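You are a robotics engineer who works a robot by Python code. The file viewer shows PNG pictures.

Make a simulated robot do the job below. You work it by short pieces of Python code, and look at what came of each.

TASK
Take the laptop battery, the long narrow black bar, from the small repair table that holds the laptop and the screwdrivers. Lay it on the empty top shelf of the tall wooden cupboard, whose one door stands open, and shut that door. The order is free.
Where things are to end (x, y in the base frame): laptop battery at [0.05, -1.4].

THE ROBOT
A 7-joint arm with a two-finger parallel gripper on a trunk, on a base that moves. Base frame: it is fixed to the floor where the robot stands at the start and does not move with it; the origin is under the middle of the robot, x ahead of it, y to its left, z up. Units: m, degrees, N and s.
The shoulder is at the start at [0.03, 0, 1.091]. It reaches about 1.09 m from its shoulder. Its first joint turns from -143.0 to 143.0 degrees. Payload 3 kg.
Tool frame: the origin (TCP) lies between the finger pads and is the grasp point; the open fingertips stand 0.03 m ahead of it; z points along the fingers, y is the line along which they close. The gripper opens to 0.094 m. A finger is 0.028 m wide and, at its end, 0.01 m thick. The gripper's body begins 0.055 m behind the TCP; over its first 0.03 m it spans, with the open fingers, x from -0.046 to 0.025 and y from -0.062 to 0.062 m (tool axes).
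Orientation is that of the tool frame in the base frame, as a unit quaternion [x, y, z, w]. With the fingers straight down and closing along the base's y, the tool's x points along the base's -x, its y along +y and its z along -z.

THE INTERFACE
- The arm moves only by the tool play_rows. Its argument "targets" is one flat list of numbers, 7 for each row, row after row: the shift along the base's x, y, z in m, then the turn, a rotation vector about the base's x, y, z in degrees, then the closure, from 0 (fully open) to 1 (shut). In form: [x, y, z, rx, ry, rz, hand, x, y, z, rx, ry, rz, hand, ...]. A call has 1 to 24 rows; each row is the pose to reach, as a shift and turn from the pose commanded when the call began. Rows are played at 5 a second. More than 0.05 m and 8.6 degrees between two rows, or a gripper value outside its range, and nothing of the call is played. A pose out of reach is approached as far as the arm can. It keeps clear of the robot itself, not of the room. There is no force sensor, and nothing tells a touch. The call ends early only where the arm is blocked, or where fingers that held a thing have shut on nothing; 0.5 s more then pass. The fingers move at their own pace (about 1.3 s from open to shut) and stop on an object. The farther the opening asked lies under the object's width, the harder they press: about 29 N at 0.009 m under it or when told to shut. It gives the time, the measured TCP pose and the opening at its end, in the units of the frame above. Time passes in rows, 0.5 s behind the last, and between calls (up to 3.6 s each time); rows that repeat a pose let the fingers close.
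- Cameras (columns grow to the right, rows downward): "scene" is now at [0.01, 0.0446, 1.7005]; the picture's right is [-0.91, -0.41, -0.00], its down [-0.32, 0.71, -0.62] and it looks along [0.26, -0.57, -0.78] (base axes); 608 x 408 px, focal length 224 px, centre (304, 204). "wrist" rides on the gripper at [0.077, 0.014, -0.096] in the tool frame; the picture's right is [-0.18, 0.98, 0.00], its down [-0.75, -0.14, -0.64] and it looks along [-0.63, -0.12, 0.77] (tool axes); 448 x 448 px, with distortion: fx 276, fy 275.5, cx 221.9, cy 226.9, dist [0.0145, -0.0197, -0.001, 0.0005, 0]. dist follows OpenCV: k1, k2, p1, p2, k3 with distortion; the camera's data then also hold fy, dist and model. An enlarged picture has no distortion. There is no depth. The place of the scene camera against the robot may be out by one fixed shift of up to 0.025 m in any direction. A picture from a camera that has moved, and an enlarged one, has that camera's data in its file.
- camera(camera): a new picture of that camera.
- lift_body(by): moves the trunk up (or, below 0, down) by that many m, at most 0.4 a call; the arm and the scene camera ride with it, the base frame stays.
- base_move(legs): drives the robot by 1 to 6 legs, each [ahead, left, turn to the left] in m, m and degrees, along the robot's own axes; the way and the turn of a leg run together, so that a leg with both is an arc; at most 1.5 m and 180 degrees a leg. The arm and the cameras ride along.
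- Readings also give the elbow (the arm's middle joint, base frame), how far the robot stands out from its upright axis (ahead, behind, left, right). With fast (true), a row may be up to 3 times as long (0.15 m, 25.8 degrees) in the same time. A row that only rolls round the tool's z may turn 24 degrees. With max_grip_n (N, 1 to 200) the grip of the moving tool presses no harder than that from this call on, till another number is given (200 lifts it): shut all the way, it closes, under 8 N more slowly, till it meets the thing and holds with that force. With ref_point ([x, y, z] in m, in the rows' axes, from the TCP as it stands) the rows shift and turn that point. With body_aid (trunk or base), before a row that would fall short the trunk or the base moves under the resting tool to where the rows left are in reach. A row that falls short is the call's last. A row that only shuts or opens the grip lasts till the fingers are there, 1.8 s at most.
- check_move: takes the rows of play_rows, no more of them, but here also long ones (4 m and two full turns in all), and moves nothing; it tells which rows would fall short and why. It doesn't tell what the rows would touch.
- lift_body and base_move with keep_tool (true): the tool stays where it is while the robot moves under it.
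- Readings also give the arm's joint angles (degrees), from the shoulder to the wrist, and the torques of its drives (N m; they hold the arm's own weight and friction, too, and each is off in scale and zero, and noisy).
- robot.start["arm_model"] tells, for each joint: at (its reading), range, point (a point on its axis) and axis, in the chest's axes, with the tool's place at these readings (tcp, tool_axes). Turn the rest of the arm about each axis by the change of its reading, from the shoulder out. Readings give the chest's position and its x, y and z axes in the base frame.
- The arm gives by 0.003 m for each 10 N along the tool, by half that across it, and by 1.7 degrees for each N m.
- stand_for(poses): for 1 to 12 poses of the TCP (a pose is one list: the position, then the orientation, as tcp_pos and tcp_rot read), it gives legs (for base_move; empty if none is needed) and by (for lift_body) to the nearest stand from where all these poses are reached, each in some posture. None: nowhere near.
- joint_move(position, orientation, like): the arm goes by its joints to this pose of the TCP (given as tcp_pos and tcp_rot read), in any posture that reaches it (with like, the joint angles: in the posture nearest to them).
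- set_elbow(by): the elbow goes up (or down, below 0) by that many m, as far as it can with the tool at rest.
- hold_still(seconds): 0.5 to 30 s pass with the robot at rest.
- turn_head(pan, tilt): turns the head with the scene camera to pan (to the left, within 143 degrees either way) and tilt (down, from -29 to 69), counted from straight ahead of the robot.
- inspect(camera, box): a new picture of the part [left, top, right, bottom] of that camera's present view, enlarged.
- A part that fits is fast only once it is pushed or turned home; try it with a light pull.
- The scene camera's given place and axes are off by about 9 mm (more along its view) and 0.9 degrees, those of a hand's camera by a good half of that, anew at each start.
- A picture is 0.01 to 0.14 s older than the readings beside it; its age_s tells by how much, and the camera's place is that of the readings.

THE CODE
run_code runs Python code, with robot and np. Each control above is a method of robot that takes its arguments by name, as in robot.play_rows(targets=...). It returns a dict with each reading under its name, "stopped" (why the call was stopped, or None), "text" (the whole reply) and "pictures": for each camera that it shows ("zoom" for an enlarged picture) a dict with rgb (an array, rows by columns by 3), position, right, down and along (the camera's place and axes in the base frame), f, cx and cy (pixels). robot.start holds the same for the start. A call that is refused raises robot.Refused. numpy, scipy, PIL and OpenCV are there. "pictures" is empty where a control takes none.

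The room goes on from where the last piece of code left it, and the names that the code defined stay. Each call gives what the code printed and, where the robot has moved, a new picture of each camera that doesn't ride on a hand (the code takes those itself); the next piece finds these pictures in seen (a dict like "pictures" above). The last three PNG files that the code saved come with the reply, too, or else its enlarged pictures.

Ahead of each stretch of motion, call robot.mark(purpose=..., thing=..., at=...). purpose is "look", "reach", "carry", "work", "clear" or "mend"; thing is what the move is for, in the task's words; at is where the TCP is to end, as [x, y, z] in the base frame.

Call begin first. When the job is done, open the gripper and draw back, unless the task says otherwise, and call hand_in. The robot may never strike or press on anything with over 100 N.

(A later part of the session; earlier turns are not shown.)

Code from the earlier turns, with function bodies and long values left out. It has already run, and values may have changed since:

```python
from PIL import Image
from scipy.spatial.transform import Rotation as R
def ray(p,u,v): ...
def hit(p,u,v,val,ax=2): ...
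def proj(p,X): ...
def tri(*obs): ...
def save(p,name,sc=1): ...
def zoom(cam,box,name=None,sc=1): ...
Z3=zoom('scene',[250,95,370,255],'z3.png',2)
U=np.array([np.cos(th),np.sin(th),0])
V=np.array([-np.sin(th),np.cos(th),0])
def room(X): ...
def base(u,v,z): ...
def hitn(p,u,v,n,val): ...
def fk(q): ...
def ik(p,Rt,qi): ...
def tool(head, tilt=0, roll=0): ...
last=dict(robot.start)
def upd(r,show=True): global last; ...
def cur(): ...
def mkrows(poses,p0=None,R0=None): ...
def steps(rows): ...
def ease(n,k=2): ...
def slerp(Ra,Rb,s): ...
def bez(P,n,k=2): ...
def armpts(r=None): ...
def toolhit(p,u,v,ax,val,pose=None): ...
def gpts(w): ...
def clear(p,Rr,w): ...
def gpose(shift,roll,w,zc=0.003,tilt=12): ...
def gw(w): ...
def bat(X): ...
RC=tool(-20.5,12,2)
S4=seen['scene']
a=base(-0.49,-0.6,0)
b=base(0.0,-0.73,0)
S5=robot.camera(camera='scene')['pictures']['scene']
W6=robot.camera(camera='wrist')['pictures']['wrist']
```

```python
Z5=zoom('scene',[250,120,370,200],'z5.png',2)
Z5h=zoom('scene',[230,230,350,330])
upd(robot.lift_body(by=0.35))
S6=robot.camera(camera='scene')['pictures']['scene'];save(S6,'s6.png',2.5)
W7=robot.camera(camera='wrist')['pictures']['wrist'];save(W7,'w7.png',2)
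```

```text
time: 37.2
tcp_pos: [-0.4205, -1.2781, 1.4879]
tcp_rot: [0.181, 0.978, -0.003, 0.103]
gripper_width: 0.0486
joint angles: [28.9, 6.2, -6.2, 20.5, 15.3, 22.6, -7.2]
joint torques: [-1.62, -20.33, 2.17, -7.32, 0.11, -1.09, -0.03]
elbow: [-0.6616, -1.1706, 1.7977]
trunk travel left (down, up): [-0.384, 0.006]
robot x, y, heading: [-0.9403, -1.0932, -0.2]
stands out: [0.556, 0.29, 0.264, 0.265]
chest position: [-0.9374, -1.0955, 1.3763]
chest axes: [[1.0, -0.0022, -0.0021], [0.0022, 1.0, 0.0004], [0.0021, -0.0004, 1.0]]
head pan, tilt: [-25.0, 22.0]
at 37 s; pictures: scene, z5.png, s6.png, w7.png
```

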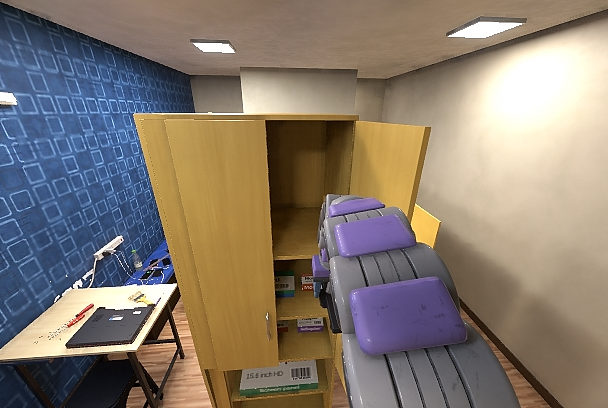

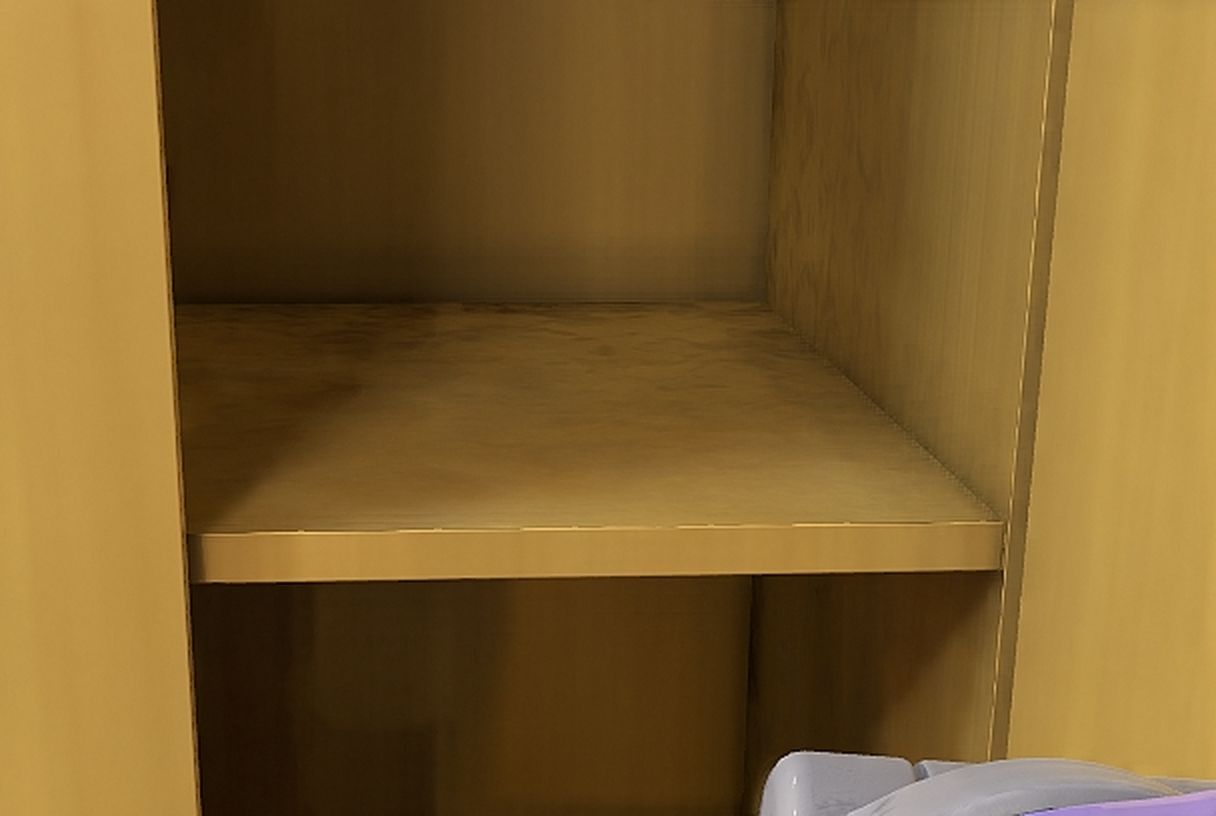

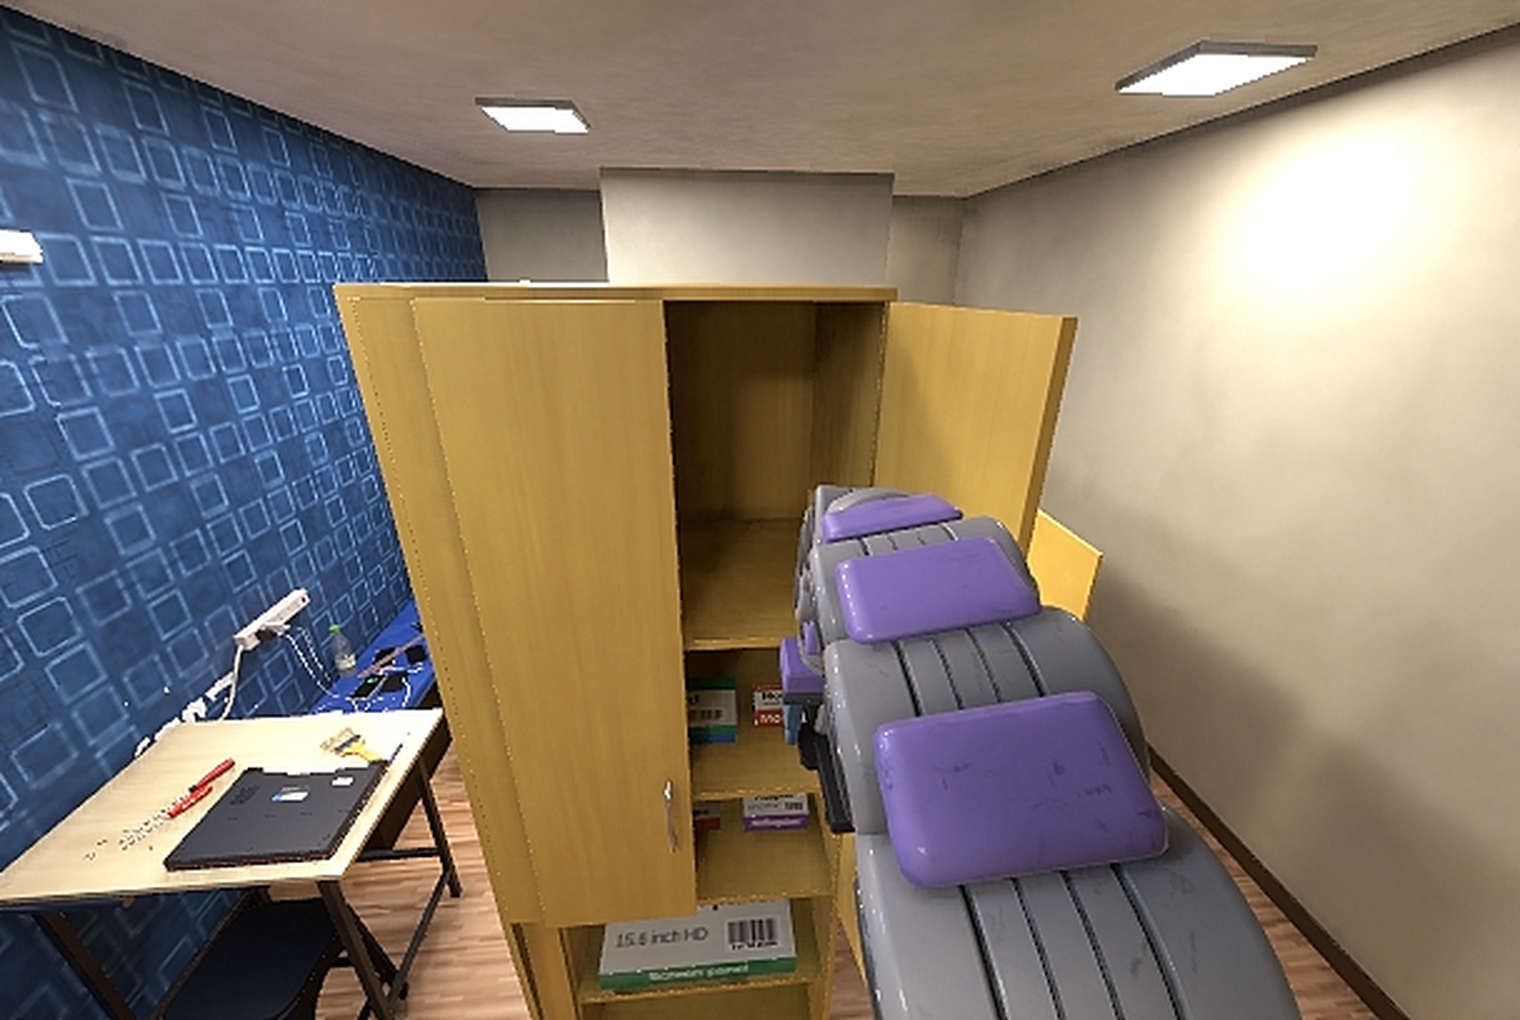

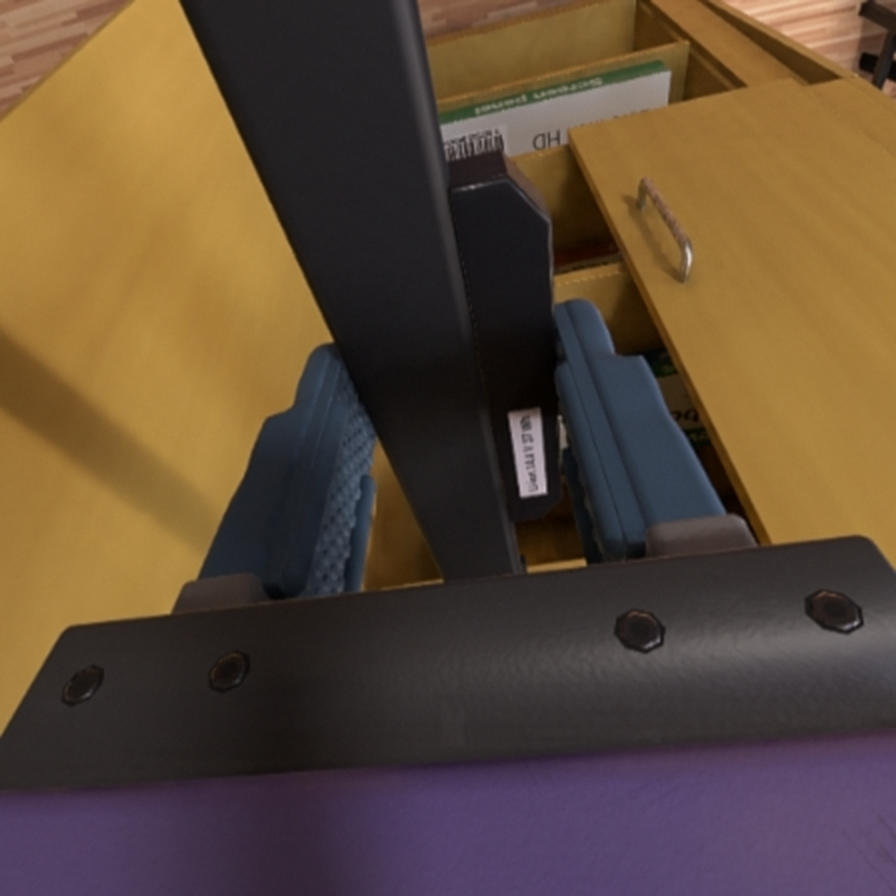

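```python
Z6=zoom('scene',[250,195,355,265],'z6.png',2)
Z6t=zoom('scene',[330,100,450,180],'z6t.png',2)
W7z=zoom('wrist',[160,220,320,320],'w7z.png',2)
def T(n,*o):
    X,e=tri(*o);print(n,room(X),e);return X
T('door bl',(S5,691/2.5,788/2.5),(S6,696/2.5,912/2.5))
T('door bl w',(W6,641/2,279/2),(W7,569/2,129/2))
T('handle w',(W6,786/2,445/2),(W7,641/2,203/2))
T('shelf',(Z5,188/2,534/2),(S6,686/2.5,641/2.5))
T('topback',(S5,826/2.5,93/2.5),(S6,816/2.5,297/2.5))
print(room(S6['position']),room(W7['position']))
```

```text
door bl [ 0.3358 -1.1755  0.7379] [0.0029, 0.0029]
door bl w [ 0.2989 -1.1712  0.7716] [0.0031, 0.0031]
handle w [ 0.2994 -1.1353  0.9869] [0.0006, 0.0006]
shelf [ 0.3307 -1.1838  1.4183] [0.0015, 0.0015]
topback [ 0.7833 -1.4621  1.9328] [0.0027, 0.0027]
[-0.4433 -1.2433  1.9611] [-0.0409 -1.3312  1.5671]
at 37 s; pictures: z6.png, z6t.png, w7z.png
```

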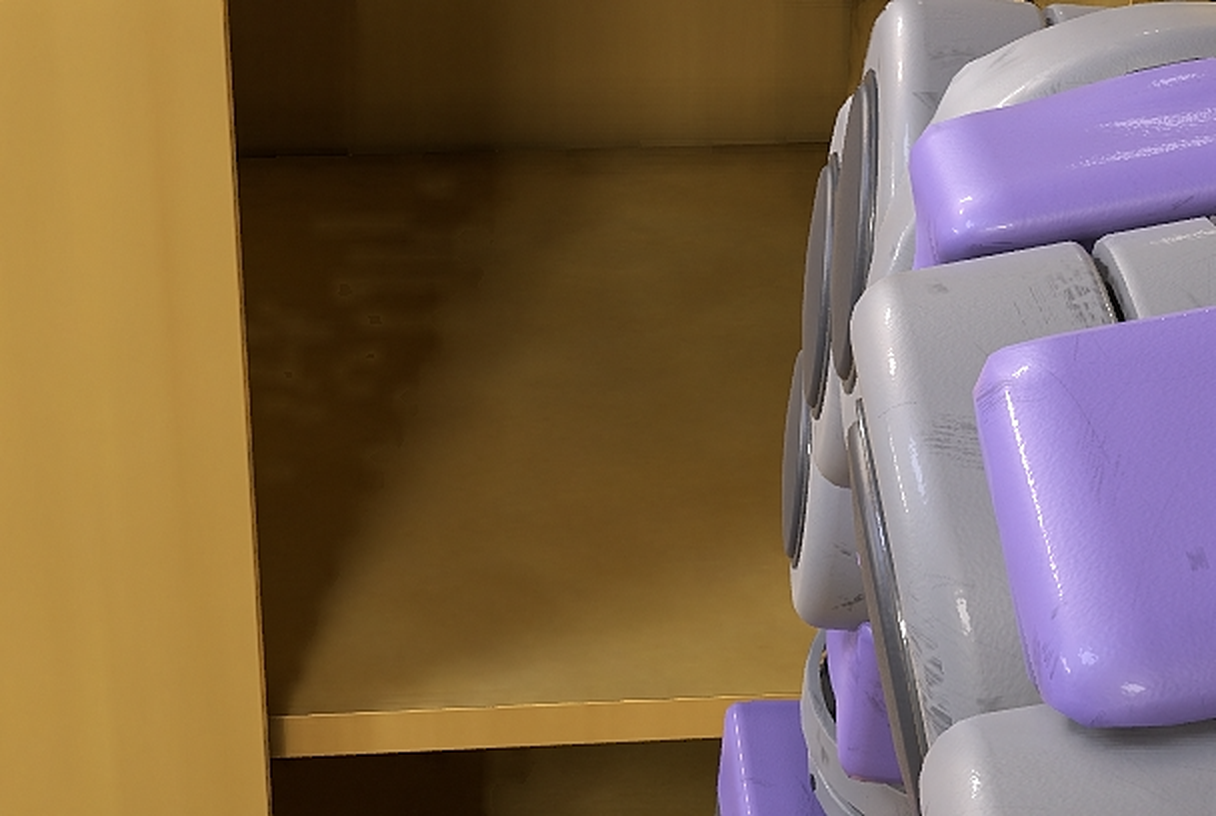

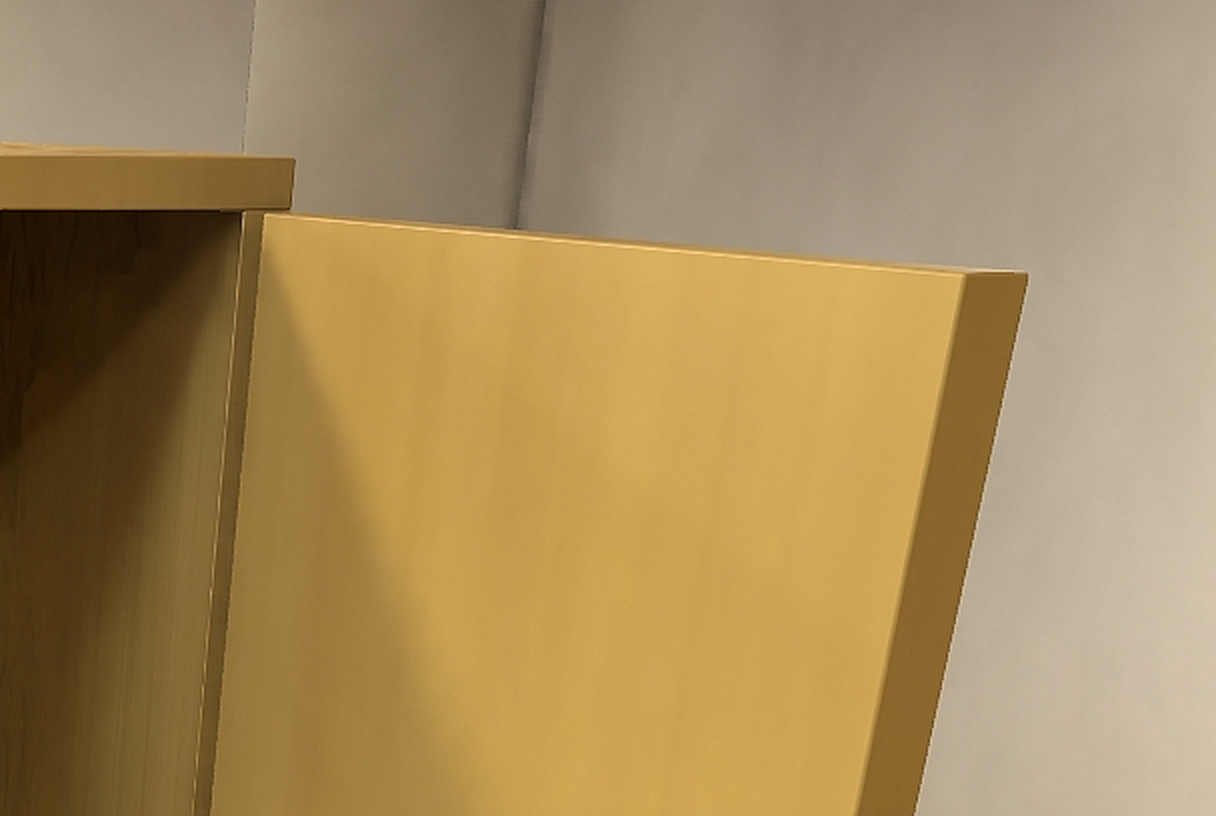

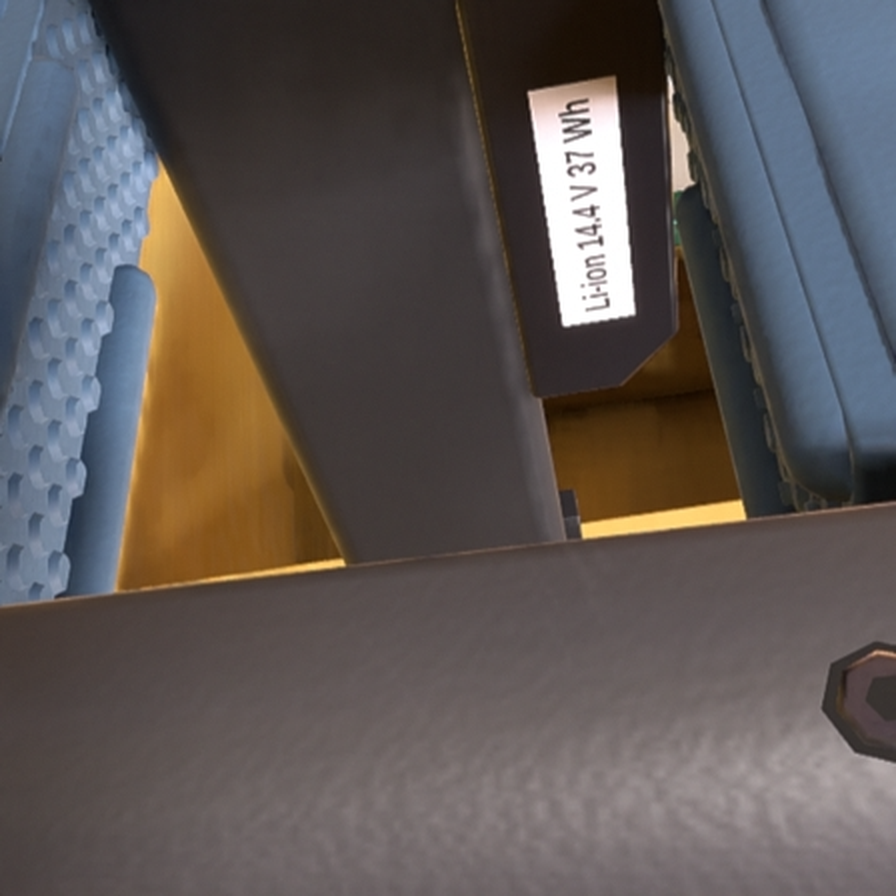

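```python
T('shelf top',(Z5,188/2,534/2),(Z6,270/2,716/2));T('shelf low',(Z5,191/2,584/2),(Z6,272/2,758/2))
for uu in (0.315,0.33,0.345): print('wrist low edge',room(hitn(W7z,660/2,512/2,U,uu)))
for n,u,v in (('shelf R',1003,521),('shelf backR',768,302),('backL',176,304)): print(n,room(hit(Z5,u/2,v/2,1.418)))
for n,u,v in (('side in',243,211),('side out',291,209),('top',295,158)): print(n,room(hitn(Z6t,u/2,v/2,U,0.325)))
X=hitn(Z6t,265/2,214/2,U,0.31);print('door hinge top',room(X))
for u,v in ((964,274),(1028,274)): print('door free',room(hit(Z6t,u/2,v/2,X[2])))
T('door free top',(Z6t,964/2,274/2),(Z3,860/2,177/2));T('door hinge top',(Z6t,265/2,214/2),(Z3,619/2,179/2));T('carcass',(Z6t,295/2,158/2),(Z3,606/2,166/2));T('shelfR',(Z5,1003/2,521/2),(Z3,596/2,580/2))
for u,v in ((660,683),(830,850),(520,760)): print('disc',[room(hit(S4,u/2.5,v/2.5,z))[:2] for z in (0.9,0.95)])
p0,R0=cur()
for du in (0.30,0.32,0.34):
    sh=base(du,0.04,0)
    print(du,robot.check_move(targets=mkrows([(base(0.533,-1.295,1.485)-sh,RC,1),(base(0.533,-1.295,1.45)-sh,RC,1),(base(0.50,-1.295,1.50)-sh,RC,1)]))['text'])
```

```text
shelf top [ 0.3295 -1.1817  1.4186] [0.0007, 0.0007]
shelf low [ 0.3295 -1.1816  1.4009] [0.0008, 0.0008]
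wrist low edge [ 0.315  -1.3067  1.3901]
wrist low edge [ 0.33   -1.3057  1.3826]
wrist low edge [ 0.345  -1.3046  1.3751]
shelf R [ 0.3278 -1.468   1.418 ]
shelf backR [ 0.839  -1.4724  1.418 ]
backL [ 0.8576 -1.1418  1.418 ]
side in [ 0.325  -1.4703  1.9379]
side out [ 0.325  -1.4862  1.9385]
top [ 0.325  -1.486   1.9539]
door hinge top [ 0.31   -1.4731  1.9375]
door free [-0.0256 -1.5018  1.9375]
door free [-0.0264 -1.5135  1.9375]
door free top [ 0.0156 -1.5267  1.9383] [0.0031, 0.0031]
door hinge top [ 0.3084 -1.4723  1.9396] [0.0021, 0.0021]
carcass [ 0.3289 -1.4868  1.9567] [0.0029, 0.0029]
shelfR [ 0.3358 -1.4708  1.4194] [0.0034, 0.0034]
disc [array([-0.0386, -0.2004]), array([-0.0431, -0.1825])]
disc [array([-0.1763,  0.0061]), array([-0.1702,  0.008 ])]
disc [array([ 0.1192, -0.1553]), array([ 0.1024, -0.141 ])]
0.3 every row is in reach
0.32 every row is in reach
0.34 every row is in reach
at 37 s; pictures: scene
```

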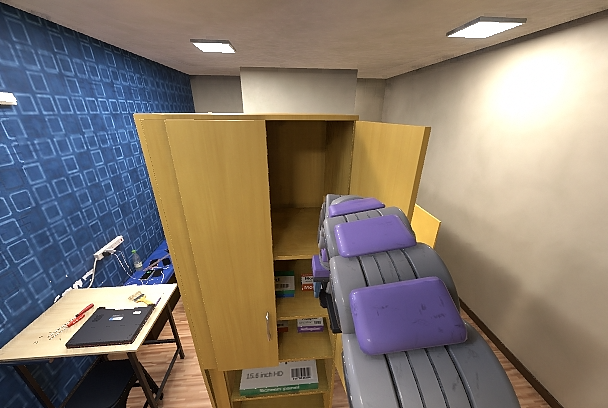

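```python
a=base(0.30,0.032,0)
upd(robot.base_move(legs=[[float(a[0]),float(a[1]),0]]))
print(room(cur()[0]),room(list(last['robot x, y, heading'][:2])+[0]))
S7=robot.camera(camera='scene')['pictures']['scene'];save(S7,'s7.png',2.5)
W8=robot.camera(camera='wrist')['pictures']['wrist'];save(W8,'w8.png',2)
```

```text
time: 39.8
tcp_pos: [-0.1201, -1.3546, 1.4894]
tcp_rot: [0.182, 0.978, -0.003, 0.103]
gripper_width: 0.0486
joint angles: [28.9, 6.2, -6.2, 20.5, 15.2, 22.7, -7.2]
joint torques: [-2.35, -19.85, 2.04, -7.35, 0.26, -1.01, -0.07]
elbow: [-0.3613, -1.2488, 1.8009]
trunk travel left (down, up): [-0.383, 0.007]
robot x, y, heading: [-0.6385, -1.1718, 0.2]
stands out: [0.556, 0.289, 0.264, 0.265]
chest position: [-0.6375, -1.1714, 1.376]
chest axes: [[1.0, -0.0021, -0.002], [0.0021, 1.0, 0.0004], [0.002, -0.0004, 1.0]]
head pan, tilt: [-25.0, 22.0]
[ 0.3619 -1.3109  1.4894] [-0.1877 -1.3212  0.    ]
at 40 s; pictures: scene, s7.png, w8.png
```

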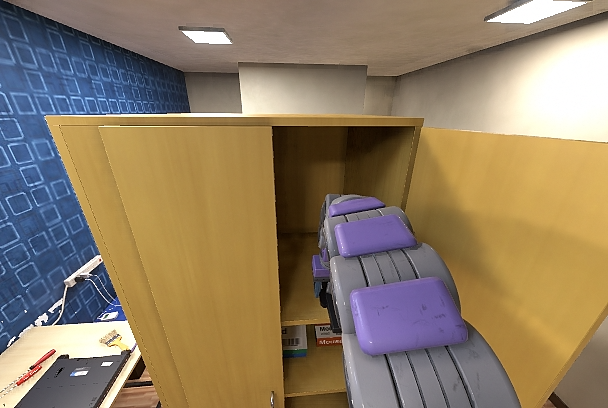

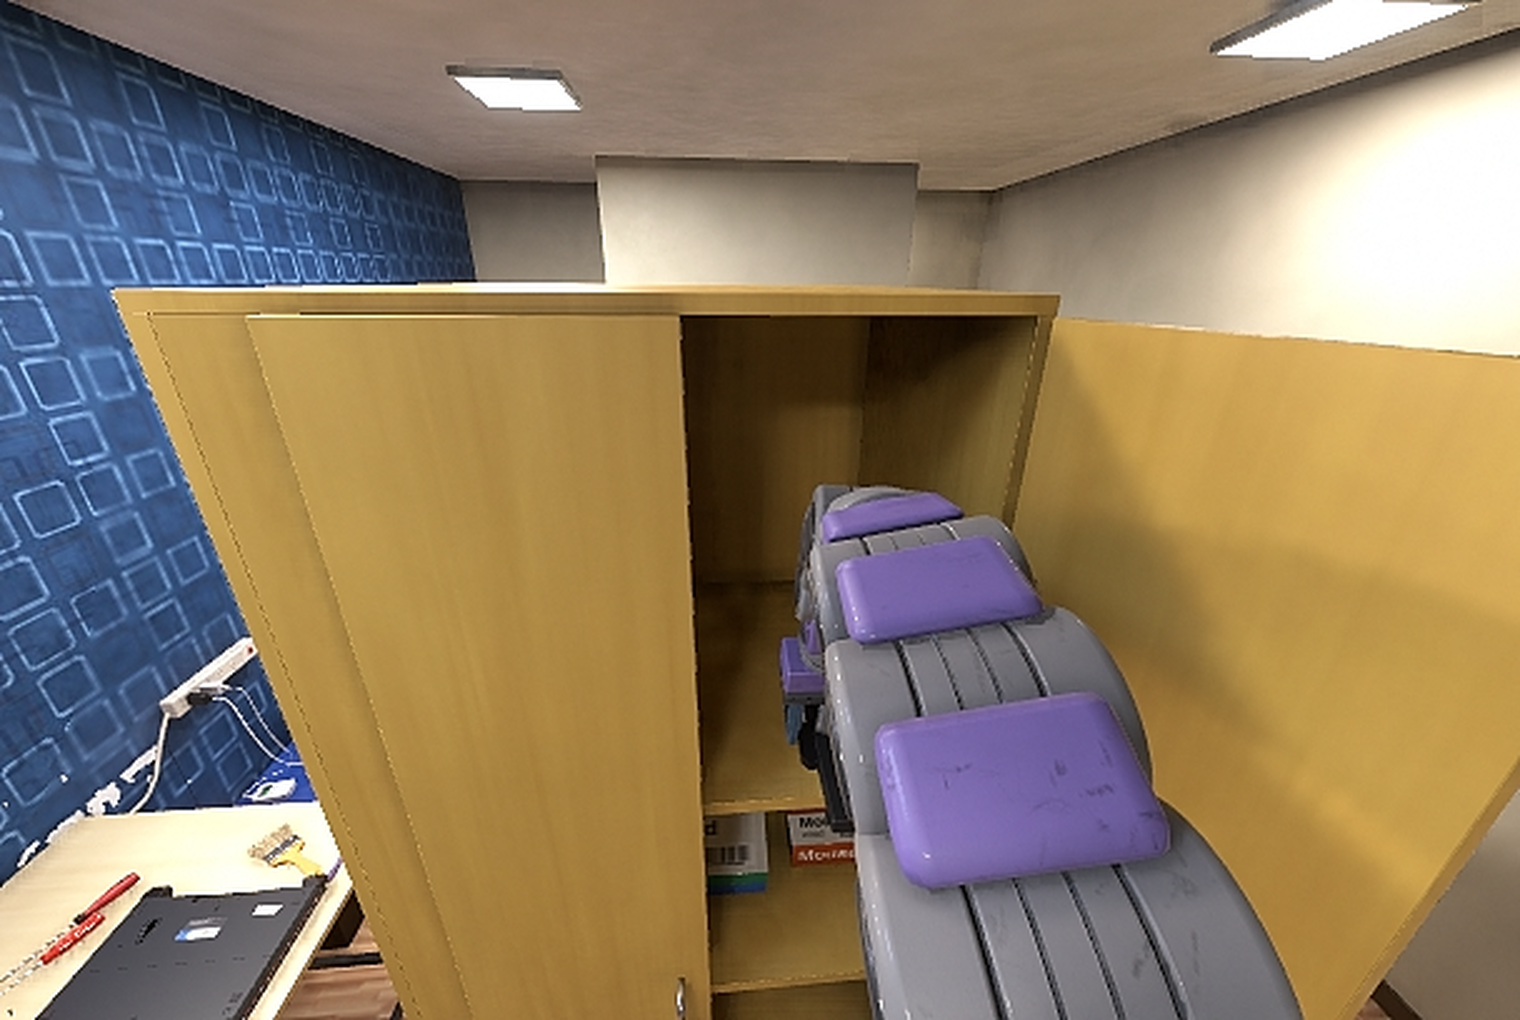

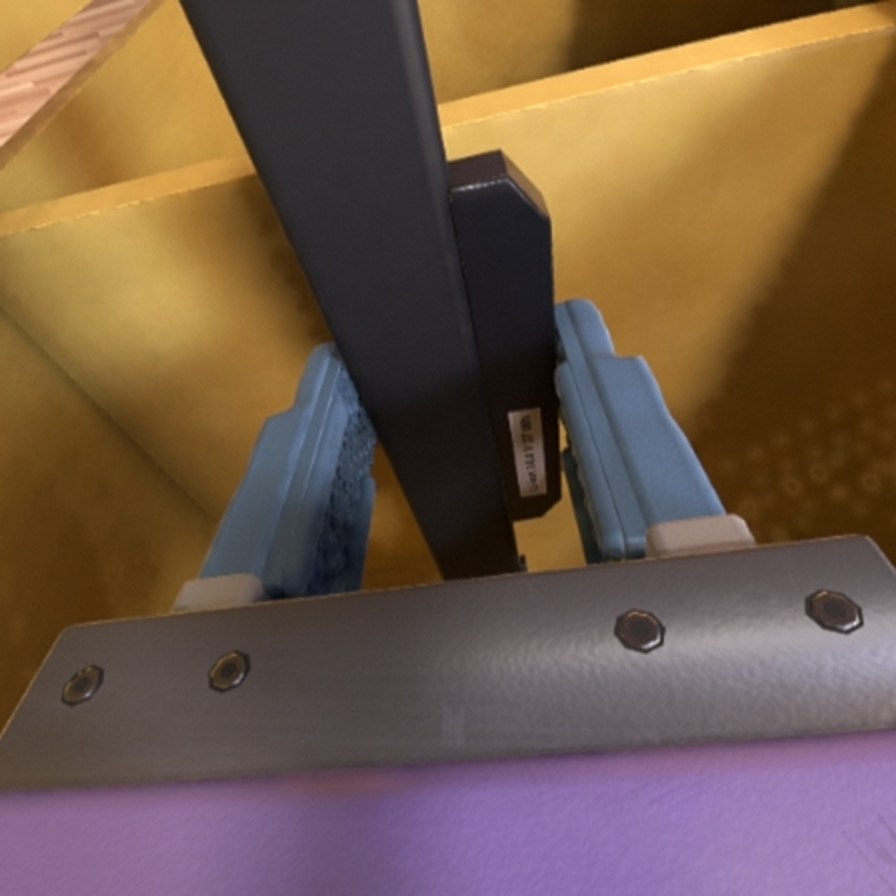

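```python
from scipy.ndimage import map_coordinates,gaussian_filter
def edge(p,a,b,w=3,n=40,sc=2):
    a=np.array(a,float)/sc;b=np.array(b,float)/sc;d=(b-a)/np.linalg.norm(b-a);nn=np.array([-d[1],d[0]])
    g=[gaussian_filter(p['rgb'][...,c].astype(float),0.7) for c in range(3)];t=np.arange(-w,w+.01,.1);out=[]
    for s_ in np.linspace(0,1,n):
        c=a+(b-a)*s_;Q=c+t[:,None]*nn
        gr=sum(np.gradient(map_coordinates(gc,[Q[:,1]-.5,Q[:,0]-.5],order=3))**2 for gc in g);out.append(Q[np.argmax(gr)])
    return np.array(out)
def plane(p,pts):
    D=np.array([ray(p,*q)[1] for q in pts]);k=np.ones(len(D),bool)
    for _ in range(4):
        n=np.linalg.svd(D[k])[2][-1];r=np.abs(D@n);k=r<max(2*np.median(r),2e-4)
    return n,np.degrees(r[k].std())
L=[(W6,(645,284),(768,530)),(W7,(572,134),(768,535)),(W6,(5,114),(125,5)),(W7,(5,116),(125,5)),(W6,(745,28),(890,108)),(W8,(3,150),(140,3))]
N=[]
for p,a,b in L:
    n,e=plane(p,edge(p,a,b,2));N.append(n);print(room(n),e,np.degrees(np.arcsin(n[2])))
vv=np.linalg.svd(np.array(N))[2][-1];vv*=np.sign(vv[2]);print('apparent vertical',np.degrees(room(vv)[:2]))
n1,e=plane(W7z,edge(W7z,(590,521),(735,501),3));print(room(n1),e)
n2,e=plane(W8,edge(W8,(445,103),(860,6),2));print(room(n2),e)
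n3,e=plane(W8,edge(W8,(450,125),(890,29),2));print(room(n3),e)
for dp in (-1,-0.5,0,0.5,1):
    Rc=R.from_rotvec(V*dp,degrees=True)
    m1,m2,m3=Rc.apply([n1,n2,n3])
    X=np.linalg.solve([m1,m2,V],[m1@W7z['position'],m2@W8['position'],-1.305])
    Y=np.linalg.solve([m3,U,V],[m3@W8['position'],X@U,-1.305]);print(dp,room(X),room(Y))
```

```text
[-0.4192  0.9079  0.0051] 0.00523796851193664 0.28934611900564117
[ 0.4175 -0.9087 -0.0064] 0.004930159687479864 -0.3687477598591635
[-0.9525 -0.3046 -0.0031] 0.004898919379334642 -0.1772495106176514
[ 0.9516  0.3074 -0.0013] 0.00532028219999349 -0.0738143719150318
[ 0.8497 -0.5261  0.0355] 0.0036159151924421242 2.0328202614548507
[ 0.9408  0.3388 -0.0018] 0.00573792767261326 -0.10108849690110097
apparent vertical [-0.373   0.1619]
[-0.4454 -0.0001 -0.8953] 0.0028043464197638136
[0.9447 0.0073 0.3279] 0.005042129084781188
[-0.935   0.0032 -0.3546] 0.02756642466485588
-1 [ 0.3329 -1.305   1.3892] [ 0.3329 -1.305   1.4036]
-0.5 [ 0.3325 -1.305   1.3854] [ 0.3325 -1.305   1.4003]
0 [ 0.332  -1.305   1.3816] [ 0.332  -1.305   1.3971]
0.5 [ 0.3315 -1.305   1.3778] [ 0.3315 -1.305   1.394 ]
1 [ 0.3309 -1.305   1.374 ] [ 0.3309 -1.305   1.3909]
at 40 s; pictures: none, as the robot has not moved
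```

```python
p0,R0=cur()
ft=p0+R0.apply([0.0,0.034,0.03]);print('fingertip proj',proj(S7,ft)*2.5,'if cam 18mm lower',proj(S7,ft+[0,0,0.018])*2.5)
pP=base(0.533,-1.292,1.4345);RP=tool(-20.5,12,2)
robot.mark(purpose='carry',thing='laptop battery',at=[float(x) for x in pP])
pQ=pP+[0,0,0.02]
s,P=bez([p0,pQ+[0,0,0.03],pQ],8,2)
rows=mkrows([(P[i],slerp(R0,RP,s[i]),1.0) for i in range(8)]);c=robot.check_move(targets=rows);print(c['text'])
if 'every' in c['text']:
    upd(robot.play_rows(targets=rows));print(room(cur()[0]),room(last['elbow']))
    W9=robot.camera(camera='wrist')['pictures']['wrist'];save(W9,'w9.png',2)
    Z9=zoom('scene',[265,250,370,330],'z9.png',2)
```

```text
fingertip proj [781.5275 742.0675] if cam 18mm lower [781.7595 730.1279]
every row is in reach
time: 42.5
tcp_pos: [0.0464, -1.3965, 1.4552]
tcp_rot: [0.177, 0.979, 0.0, 0.106]
gripper_width: 0.0486
joint angles: [31.6, 18.0, -7.5, 5.9, 10.5, 29.7, 2.9]
joint torques: [-1.83, -27.04, 2.6, -7.14, 0.06, -1.2, -0.03]
elbow: [-0.2245, -1.32, 1.6965]
joints allow a turn about the tool's z of: [170.0, -180.0]
trunk travel left (down, up): [-0.383, 0.007]
robot x, y, heading: [-0.6385, -1.1717, 0.2]
stands out: [0.722, 0.289, 0.264, 0.276]
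chest position: [-0.635, -1.1721, 1.3754]
chest axes: [[1.0, -0.0021, -0.0031], [0.0021, 1.0, 0.0011], [0.0031, -0.0011, 1.0]]
head pan, tilt: [-25.0, 22.0]
[ 0.5325 -1.2918  1.4552] [ 0.252  -1.315   1.6965]
at 42 s; pictures: scene, w9.png, z9.png
```

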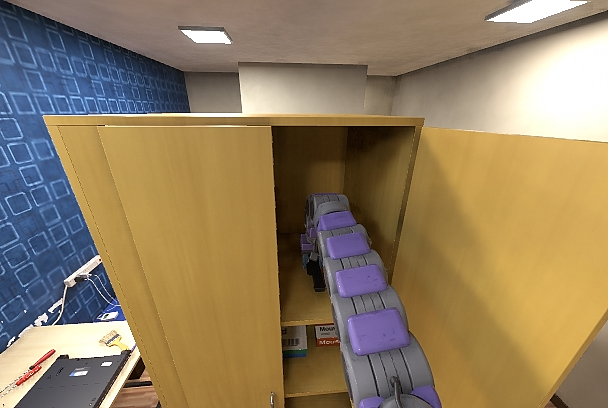

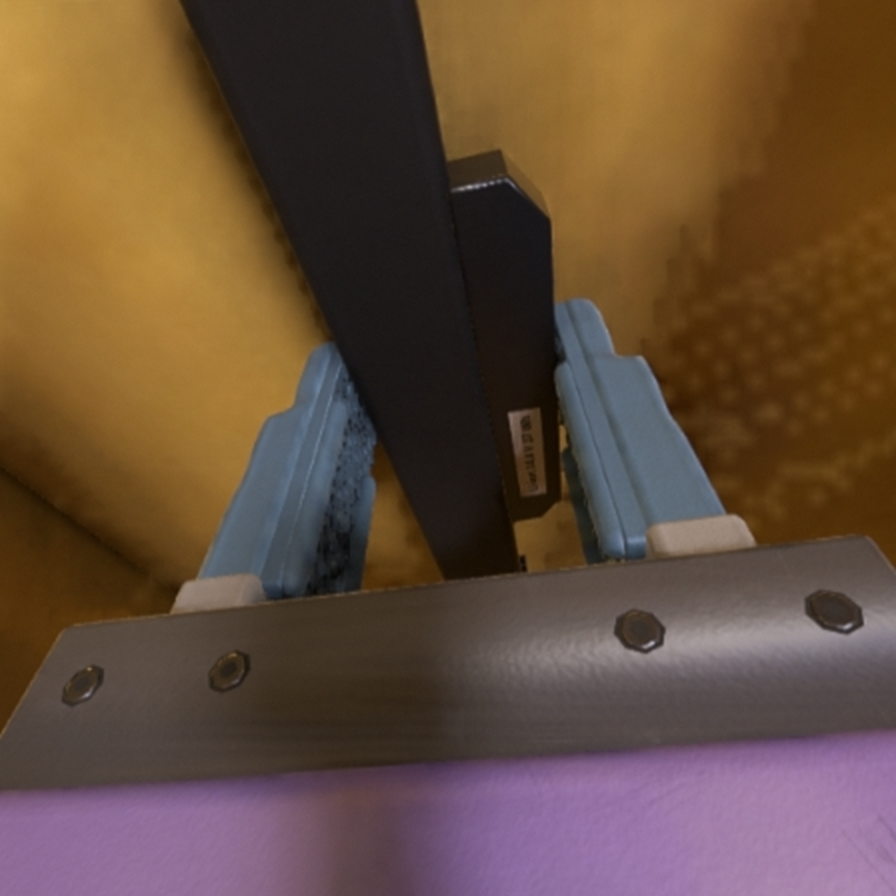

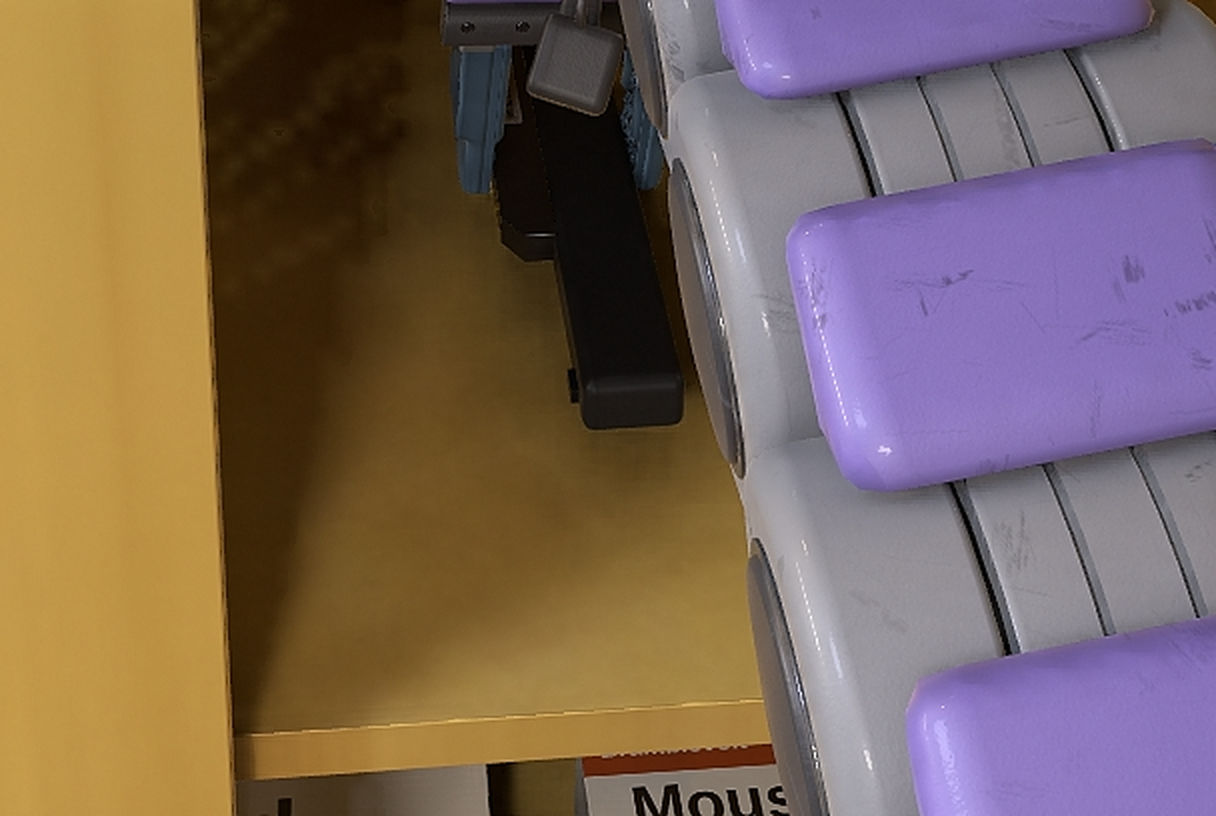

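```python
def totool(p,pos,quat):
    Rr=R.from_quat(quat).inv();q=dict(p);q['position']=Rr.apply(np.array(p['position'])-pos)
    for k in ('right','down','along'): q[k]=Rr.apply(p[k])
    return q
p0,R0=cur()
A=totool(S7,np.array([-0.1201,-1.3546,1.4894]),[0.182,0.978,-0.003,0.103]);B=totool(Z9,p0,R0.as_quat())
Image.fromarray(S7['rgb'][270:345,300:360]).resize((720,900),Image.BICUBIC).save('t.png')
for a,b in (((833,831),(584,427)),((793,744),(474,192))):
    X,e=tri((A,a[0]/2.5,a[1]/2.5),(B,b[0]/2,b[1]/2));print(X,room(p0+R0.apply(X)),e)
T('shelf',(Z5,188/2,534/2),(Z6,270/2,716/2),(Z9,235/2,736/2))
na,e=plane(W8,edge(W8,(5,310),(205,512),3));nb_,e2=plane(W9,edge(W9,(5,470),(170,586),3))
print(room(na),e,room(nb_),e2,room(np.linalg.solve([na,nb_,U],[na@W8['position'],nb_@W9['position'],0.65])))
```

```text
[ 0.1264  0.002  -0.0164] [ 0.4055 -1.29    1.4451] [0.0014, 0.0014]
[ 0.0267  0.0275 -0.0052] [ 0.5052 -1.2644  1.4558] [0.0012, 0.0012]
shelf [ 0.3263 -1.1822  1.4198] [0.0006, 0.0013, 0.0008]
[-0.0078  0.723  -0.6908] 0.009604120666482894 [-0.0109  0.5958 -0.8031] 0.013049849380069358 [ 0.65   -1.4416  1.413 ]
at 42 s; pictures: t.png
```

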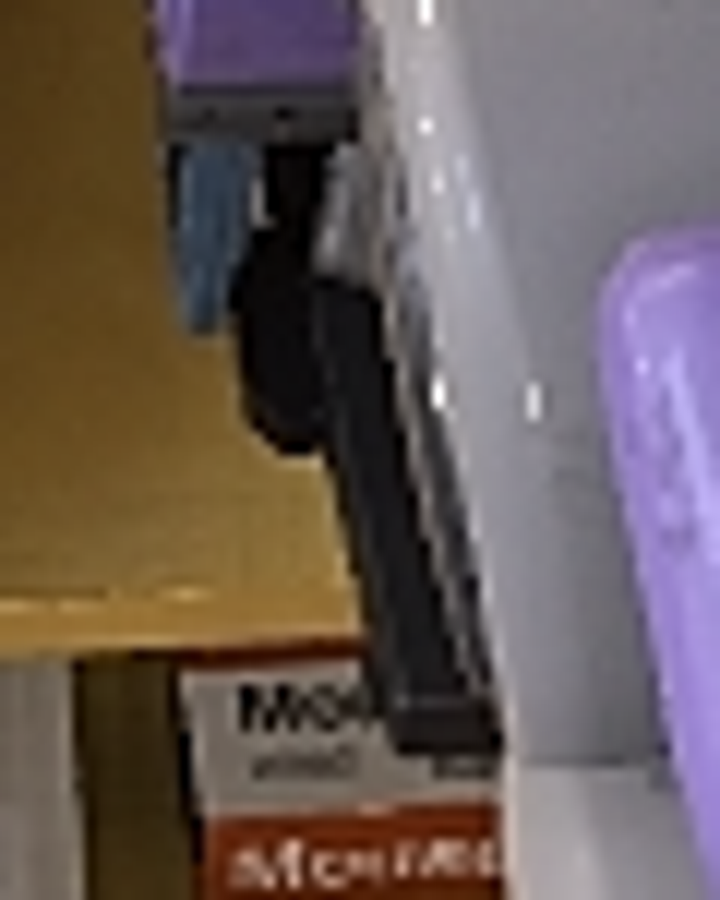

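```python
upd(robot.play_rows(targets=[0,0,-0.009,0,0,0,1, 0,0,-0.016,0,0,0,1, 0,0,-0.020,0,0,0,1, 0,0,-0.022,0,0,0,1]))
W10=robot.camera(camera='wrist')['pictures']['wrist'];save(W10,'w10.png',2)
Z10=zoom('scene',[265,250,370,330],'z10.png',2)
```

```text
time: 43.4
tcp_pos: [0.0467, -1.3964, 1.4358]
tcp_rot: [0.178, 0.978, 0.0, 0.108]
gripper_width: 0.0486
joint angles: [31.5, 17.7, -7.6, 7.3, 10.7, 28.1, 2.4]
joint torques: [-2.57, -8.4, 0.35, 4.93, 0.23, 1.63, -0.21]
elbow: [-0.2235, -1.3141, 1.6895]
joints allow a turn about the tool's z of: [170.0, -180.0]
trunk travel left (down, up): [-0.383, 0.007]
robot x, y, heading: [-0.6384, -1.1718, 0.2]
stands out: [0.722, 0.289, 0.264, 0.275]
chest position: [-0.6352, -1.1719, 1.3765]
chest axes: [[1.0, -0.0021, -0.0026], [0.0021, 1.0, 0.0009], [0.0026, -0.0009, 1.0]]
head pan, tilt: [-25.0, 22.0]
at 43 s; pictures: scene, w10.png, z10.png
```

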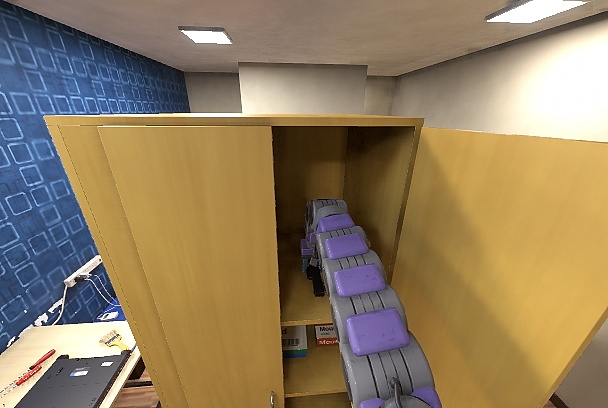

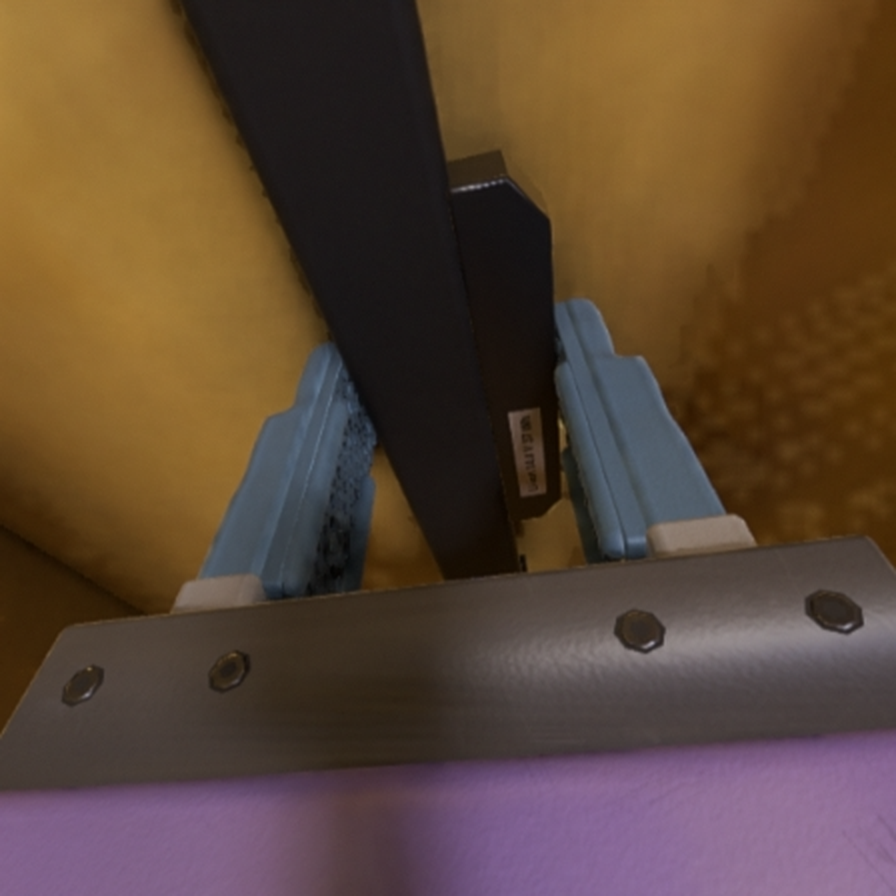

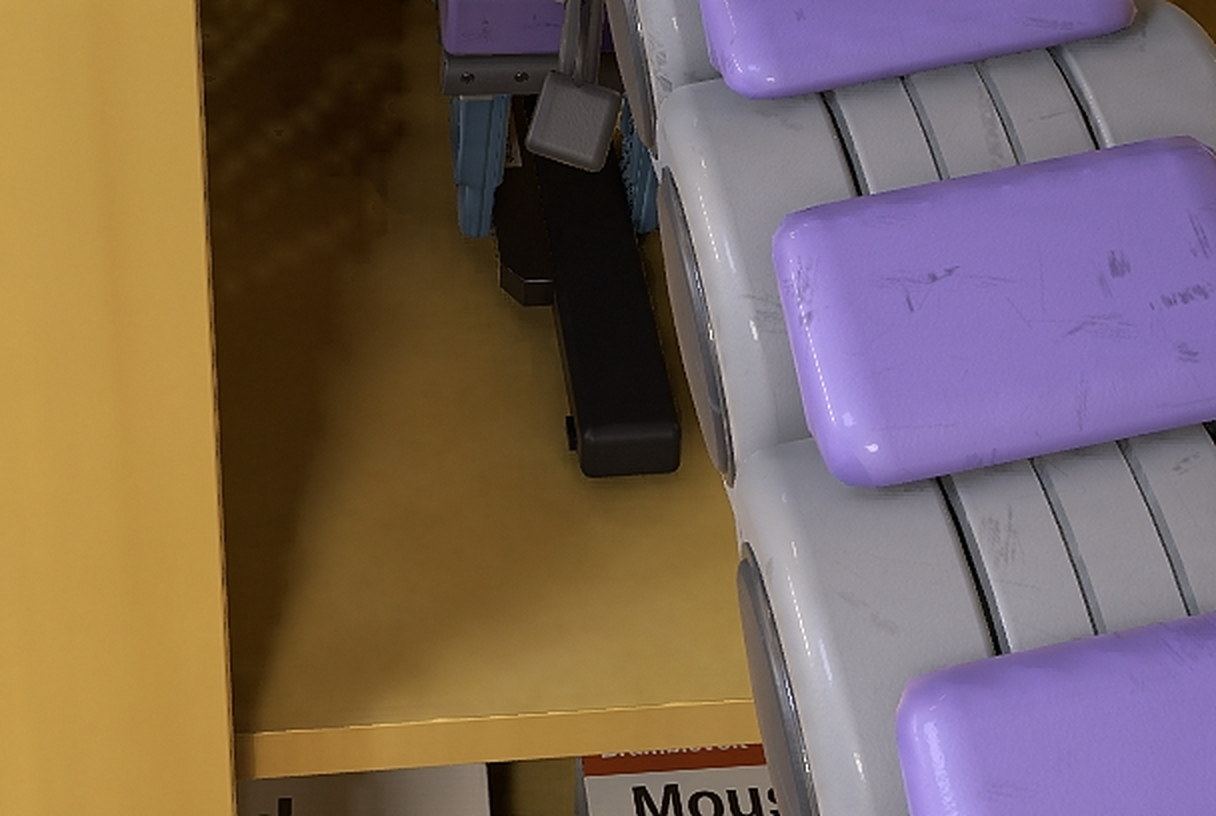

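```python
p0,R0=cur();pc=p0-[0,0,0.0026]
pW=base(0.32,-1.315,1.49);RW=tool(-20.5,15,0)
robot.mark(purpose='clear',thing='laptop battery',at=[float(x) for x in pW])
go=gw(0.075)
poses=[(p0,R0,go),(p0,R0,go),(p0,R0,go),(p0+[0,0,0.002],R0,go)]
s,P=bez([p0,p0+base(-0.005,0,0.075),p0+base(-0.03,0,0.07),pW],9,2)
poses+=[(P[i],slerp(R0,RW,s[i]),go) for i in range(9)]
rows=mkrows(poses,pc,R0);print(steps(rows),robot.check_move(targets=rows)['text']);print(np.array([room(x) for x in P]))
H=np.array([0.308,-1.487])
tipP=np.array([(sx*.014,sy*.009,.03) for sx in(-1,1) for sy in(-1,1)])
def dpose(thd,gap=0,rad=0.24,z=1.43,tilt=62,hd=None):
    t=np.radians(thd);d=np.array([-np.sin(t),np.cos(t)]);n=base(-np.cos(t),-np.sin(t),0)
    if hd is None: hd=8+0.52*thd
    Rr=tool(-20.5+hd,tilt)
    c=base(*(H+rad*d),z)
    tips=Rr.apply(tipP);cen=tips.mean(0)
    return c+n*(gap-((tips-cen)@n).min())-cen,Rr
for du,dv in ((-0.33,-0.08),(-0.36,-0.09),(-0.4,-0.1)):
    sh=base(du,dv,0)
    ps=[(pW,RW,1),(base(-0.12,-1.53,1.47)-sh,tool(-20.5+20,30),1)]+[(dpose(100,0.05)[0]-sh,dpose(100)[1],1)]+[(dpose(t)[0]-sh,dpose(t)[1],1) for t in range(100,-1,-10)]
    print(du,dv,robot.check_move(targets=mkrows(ps))['text'])
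```

```text
(np.float64(0.03647096446196393), np.float64(0.5087108843099948)) every row is in reach
[[ 0.5317 -1.2916  1.4479]
 [ 0.5263 -1.2918  1.4716]
 [ 0.5003 -1.2938  1.4951]
 [ 0.4645 -1.2975  1.4996]
 [ 0.4282 -1.3016  1.4987]
 [ 0.3921 -1.306   1.4962]
 [ 0.356  -1.3104  1.4931]
 [ 0.332  -1.3135  1.491 ]
 [ 0.32   -1.315   1.49  ]]
-0.33 -0.08 every row is in reach
-0.36 -0.09 every row is in reach
-0.4 -0.1 every row is in reach
at 43 s; pictures: scene
```

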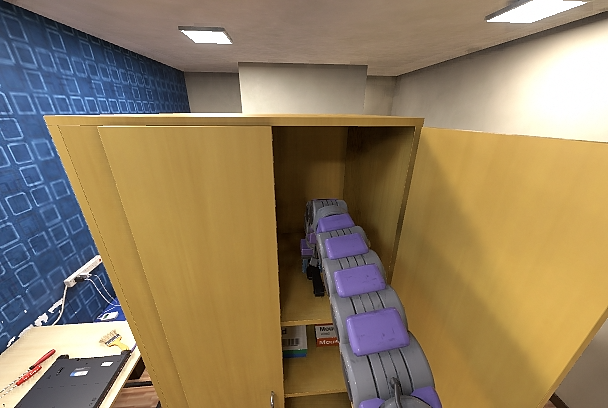

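```python
poses=[(p0,R0,1.0),(p0,R0,go)]+[(P[i],slerp(R0,RW,s[i]),go) for i in range(9)]
upd(robot.play_rows(targets=mkrows(poses,pc,R0)));print(room(cur()[0]),room(last['elbow']))
W11=robot.camera(camera='wrist')['pictures']['wrist'];save(W11,'w11.png',2)
Z11=zoom('scene',[265,240,385,330],'z11.png',2)
```

```text
time: 46.5
tcp_pos: [-0.1597, -1.3435, 1.4889]
tcp_rot: [0.175, 0.976, -0.023, 0.126]
gripper_width: 0.0736
joint angles: [27.4, 3.2, -6.2, 24.1, 15.5, 19.7, -9.8]
joint torques: [-2.64, -13.42, 2.54, -5.5, 0.15, 0.01, -0.04]
elbow: [-0.4018, -1.2202, 1.8086]
joints allow a turn about the tool's z of: [200.0, -200.0]
trunk travel left (down, up): [-0.383, 0.007]
robot x, y, heading: [-0.6386, -1.1718, 0.2]
stands out: [0.514, 0.289, 0.264, 0.265]
chest position: [-0.6374, -1.1715, 1.3766]
chest axes: [[1.0, -0.0021, -0.0015], [0.0021, 1.0, 0.0001], [0.0015, -0.0001, 1.0]]
head pan, tilt: [-25.0, 22.0]
[ 0.3209 -1.3143  1.4889] [ 0.051  -1.2836  1.8086]
at 46 s; pictures: scene, w11.png, z11.png
```

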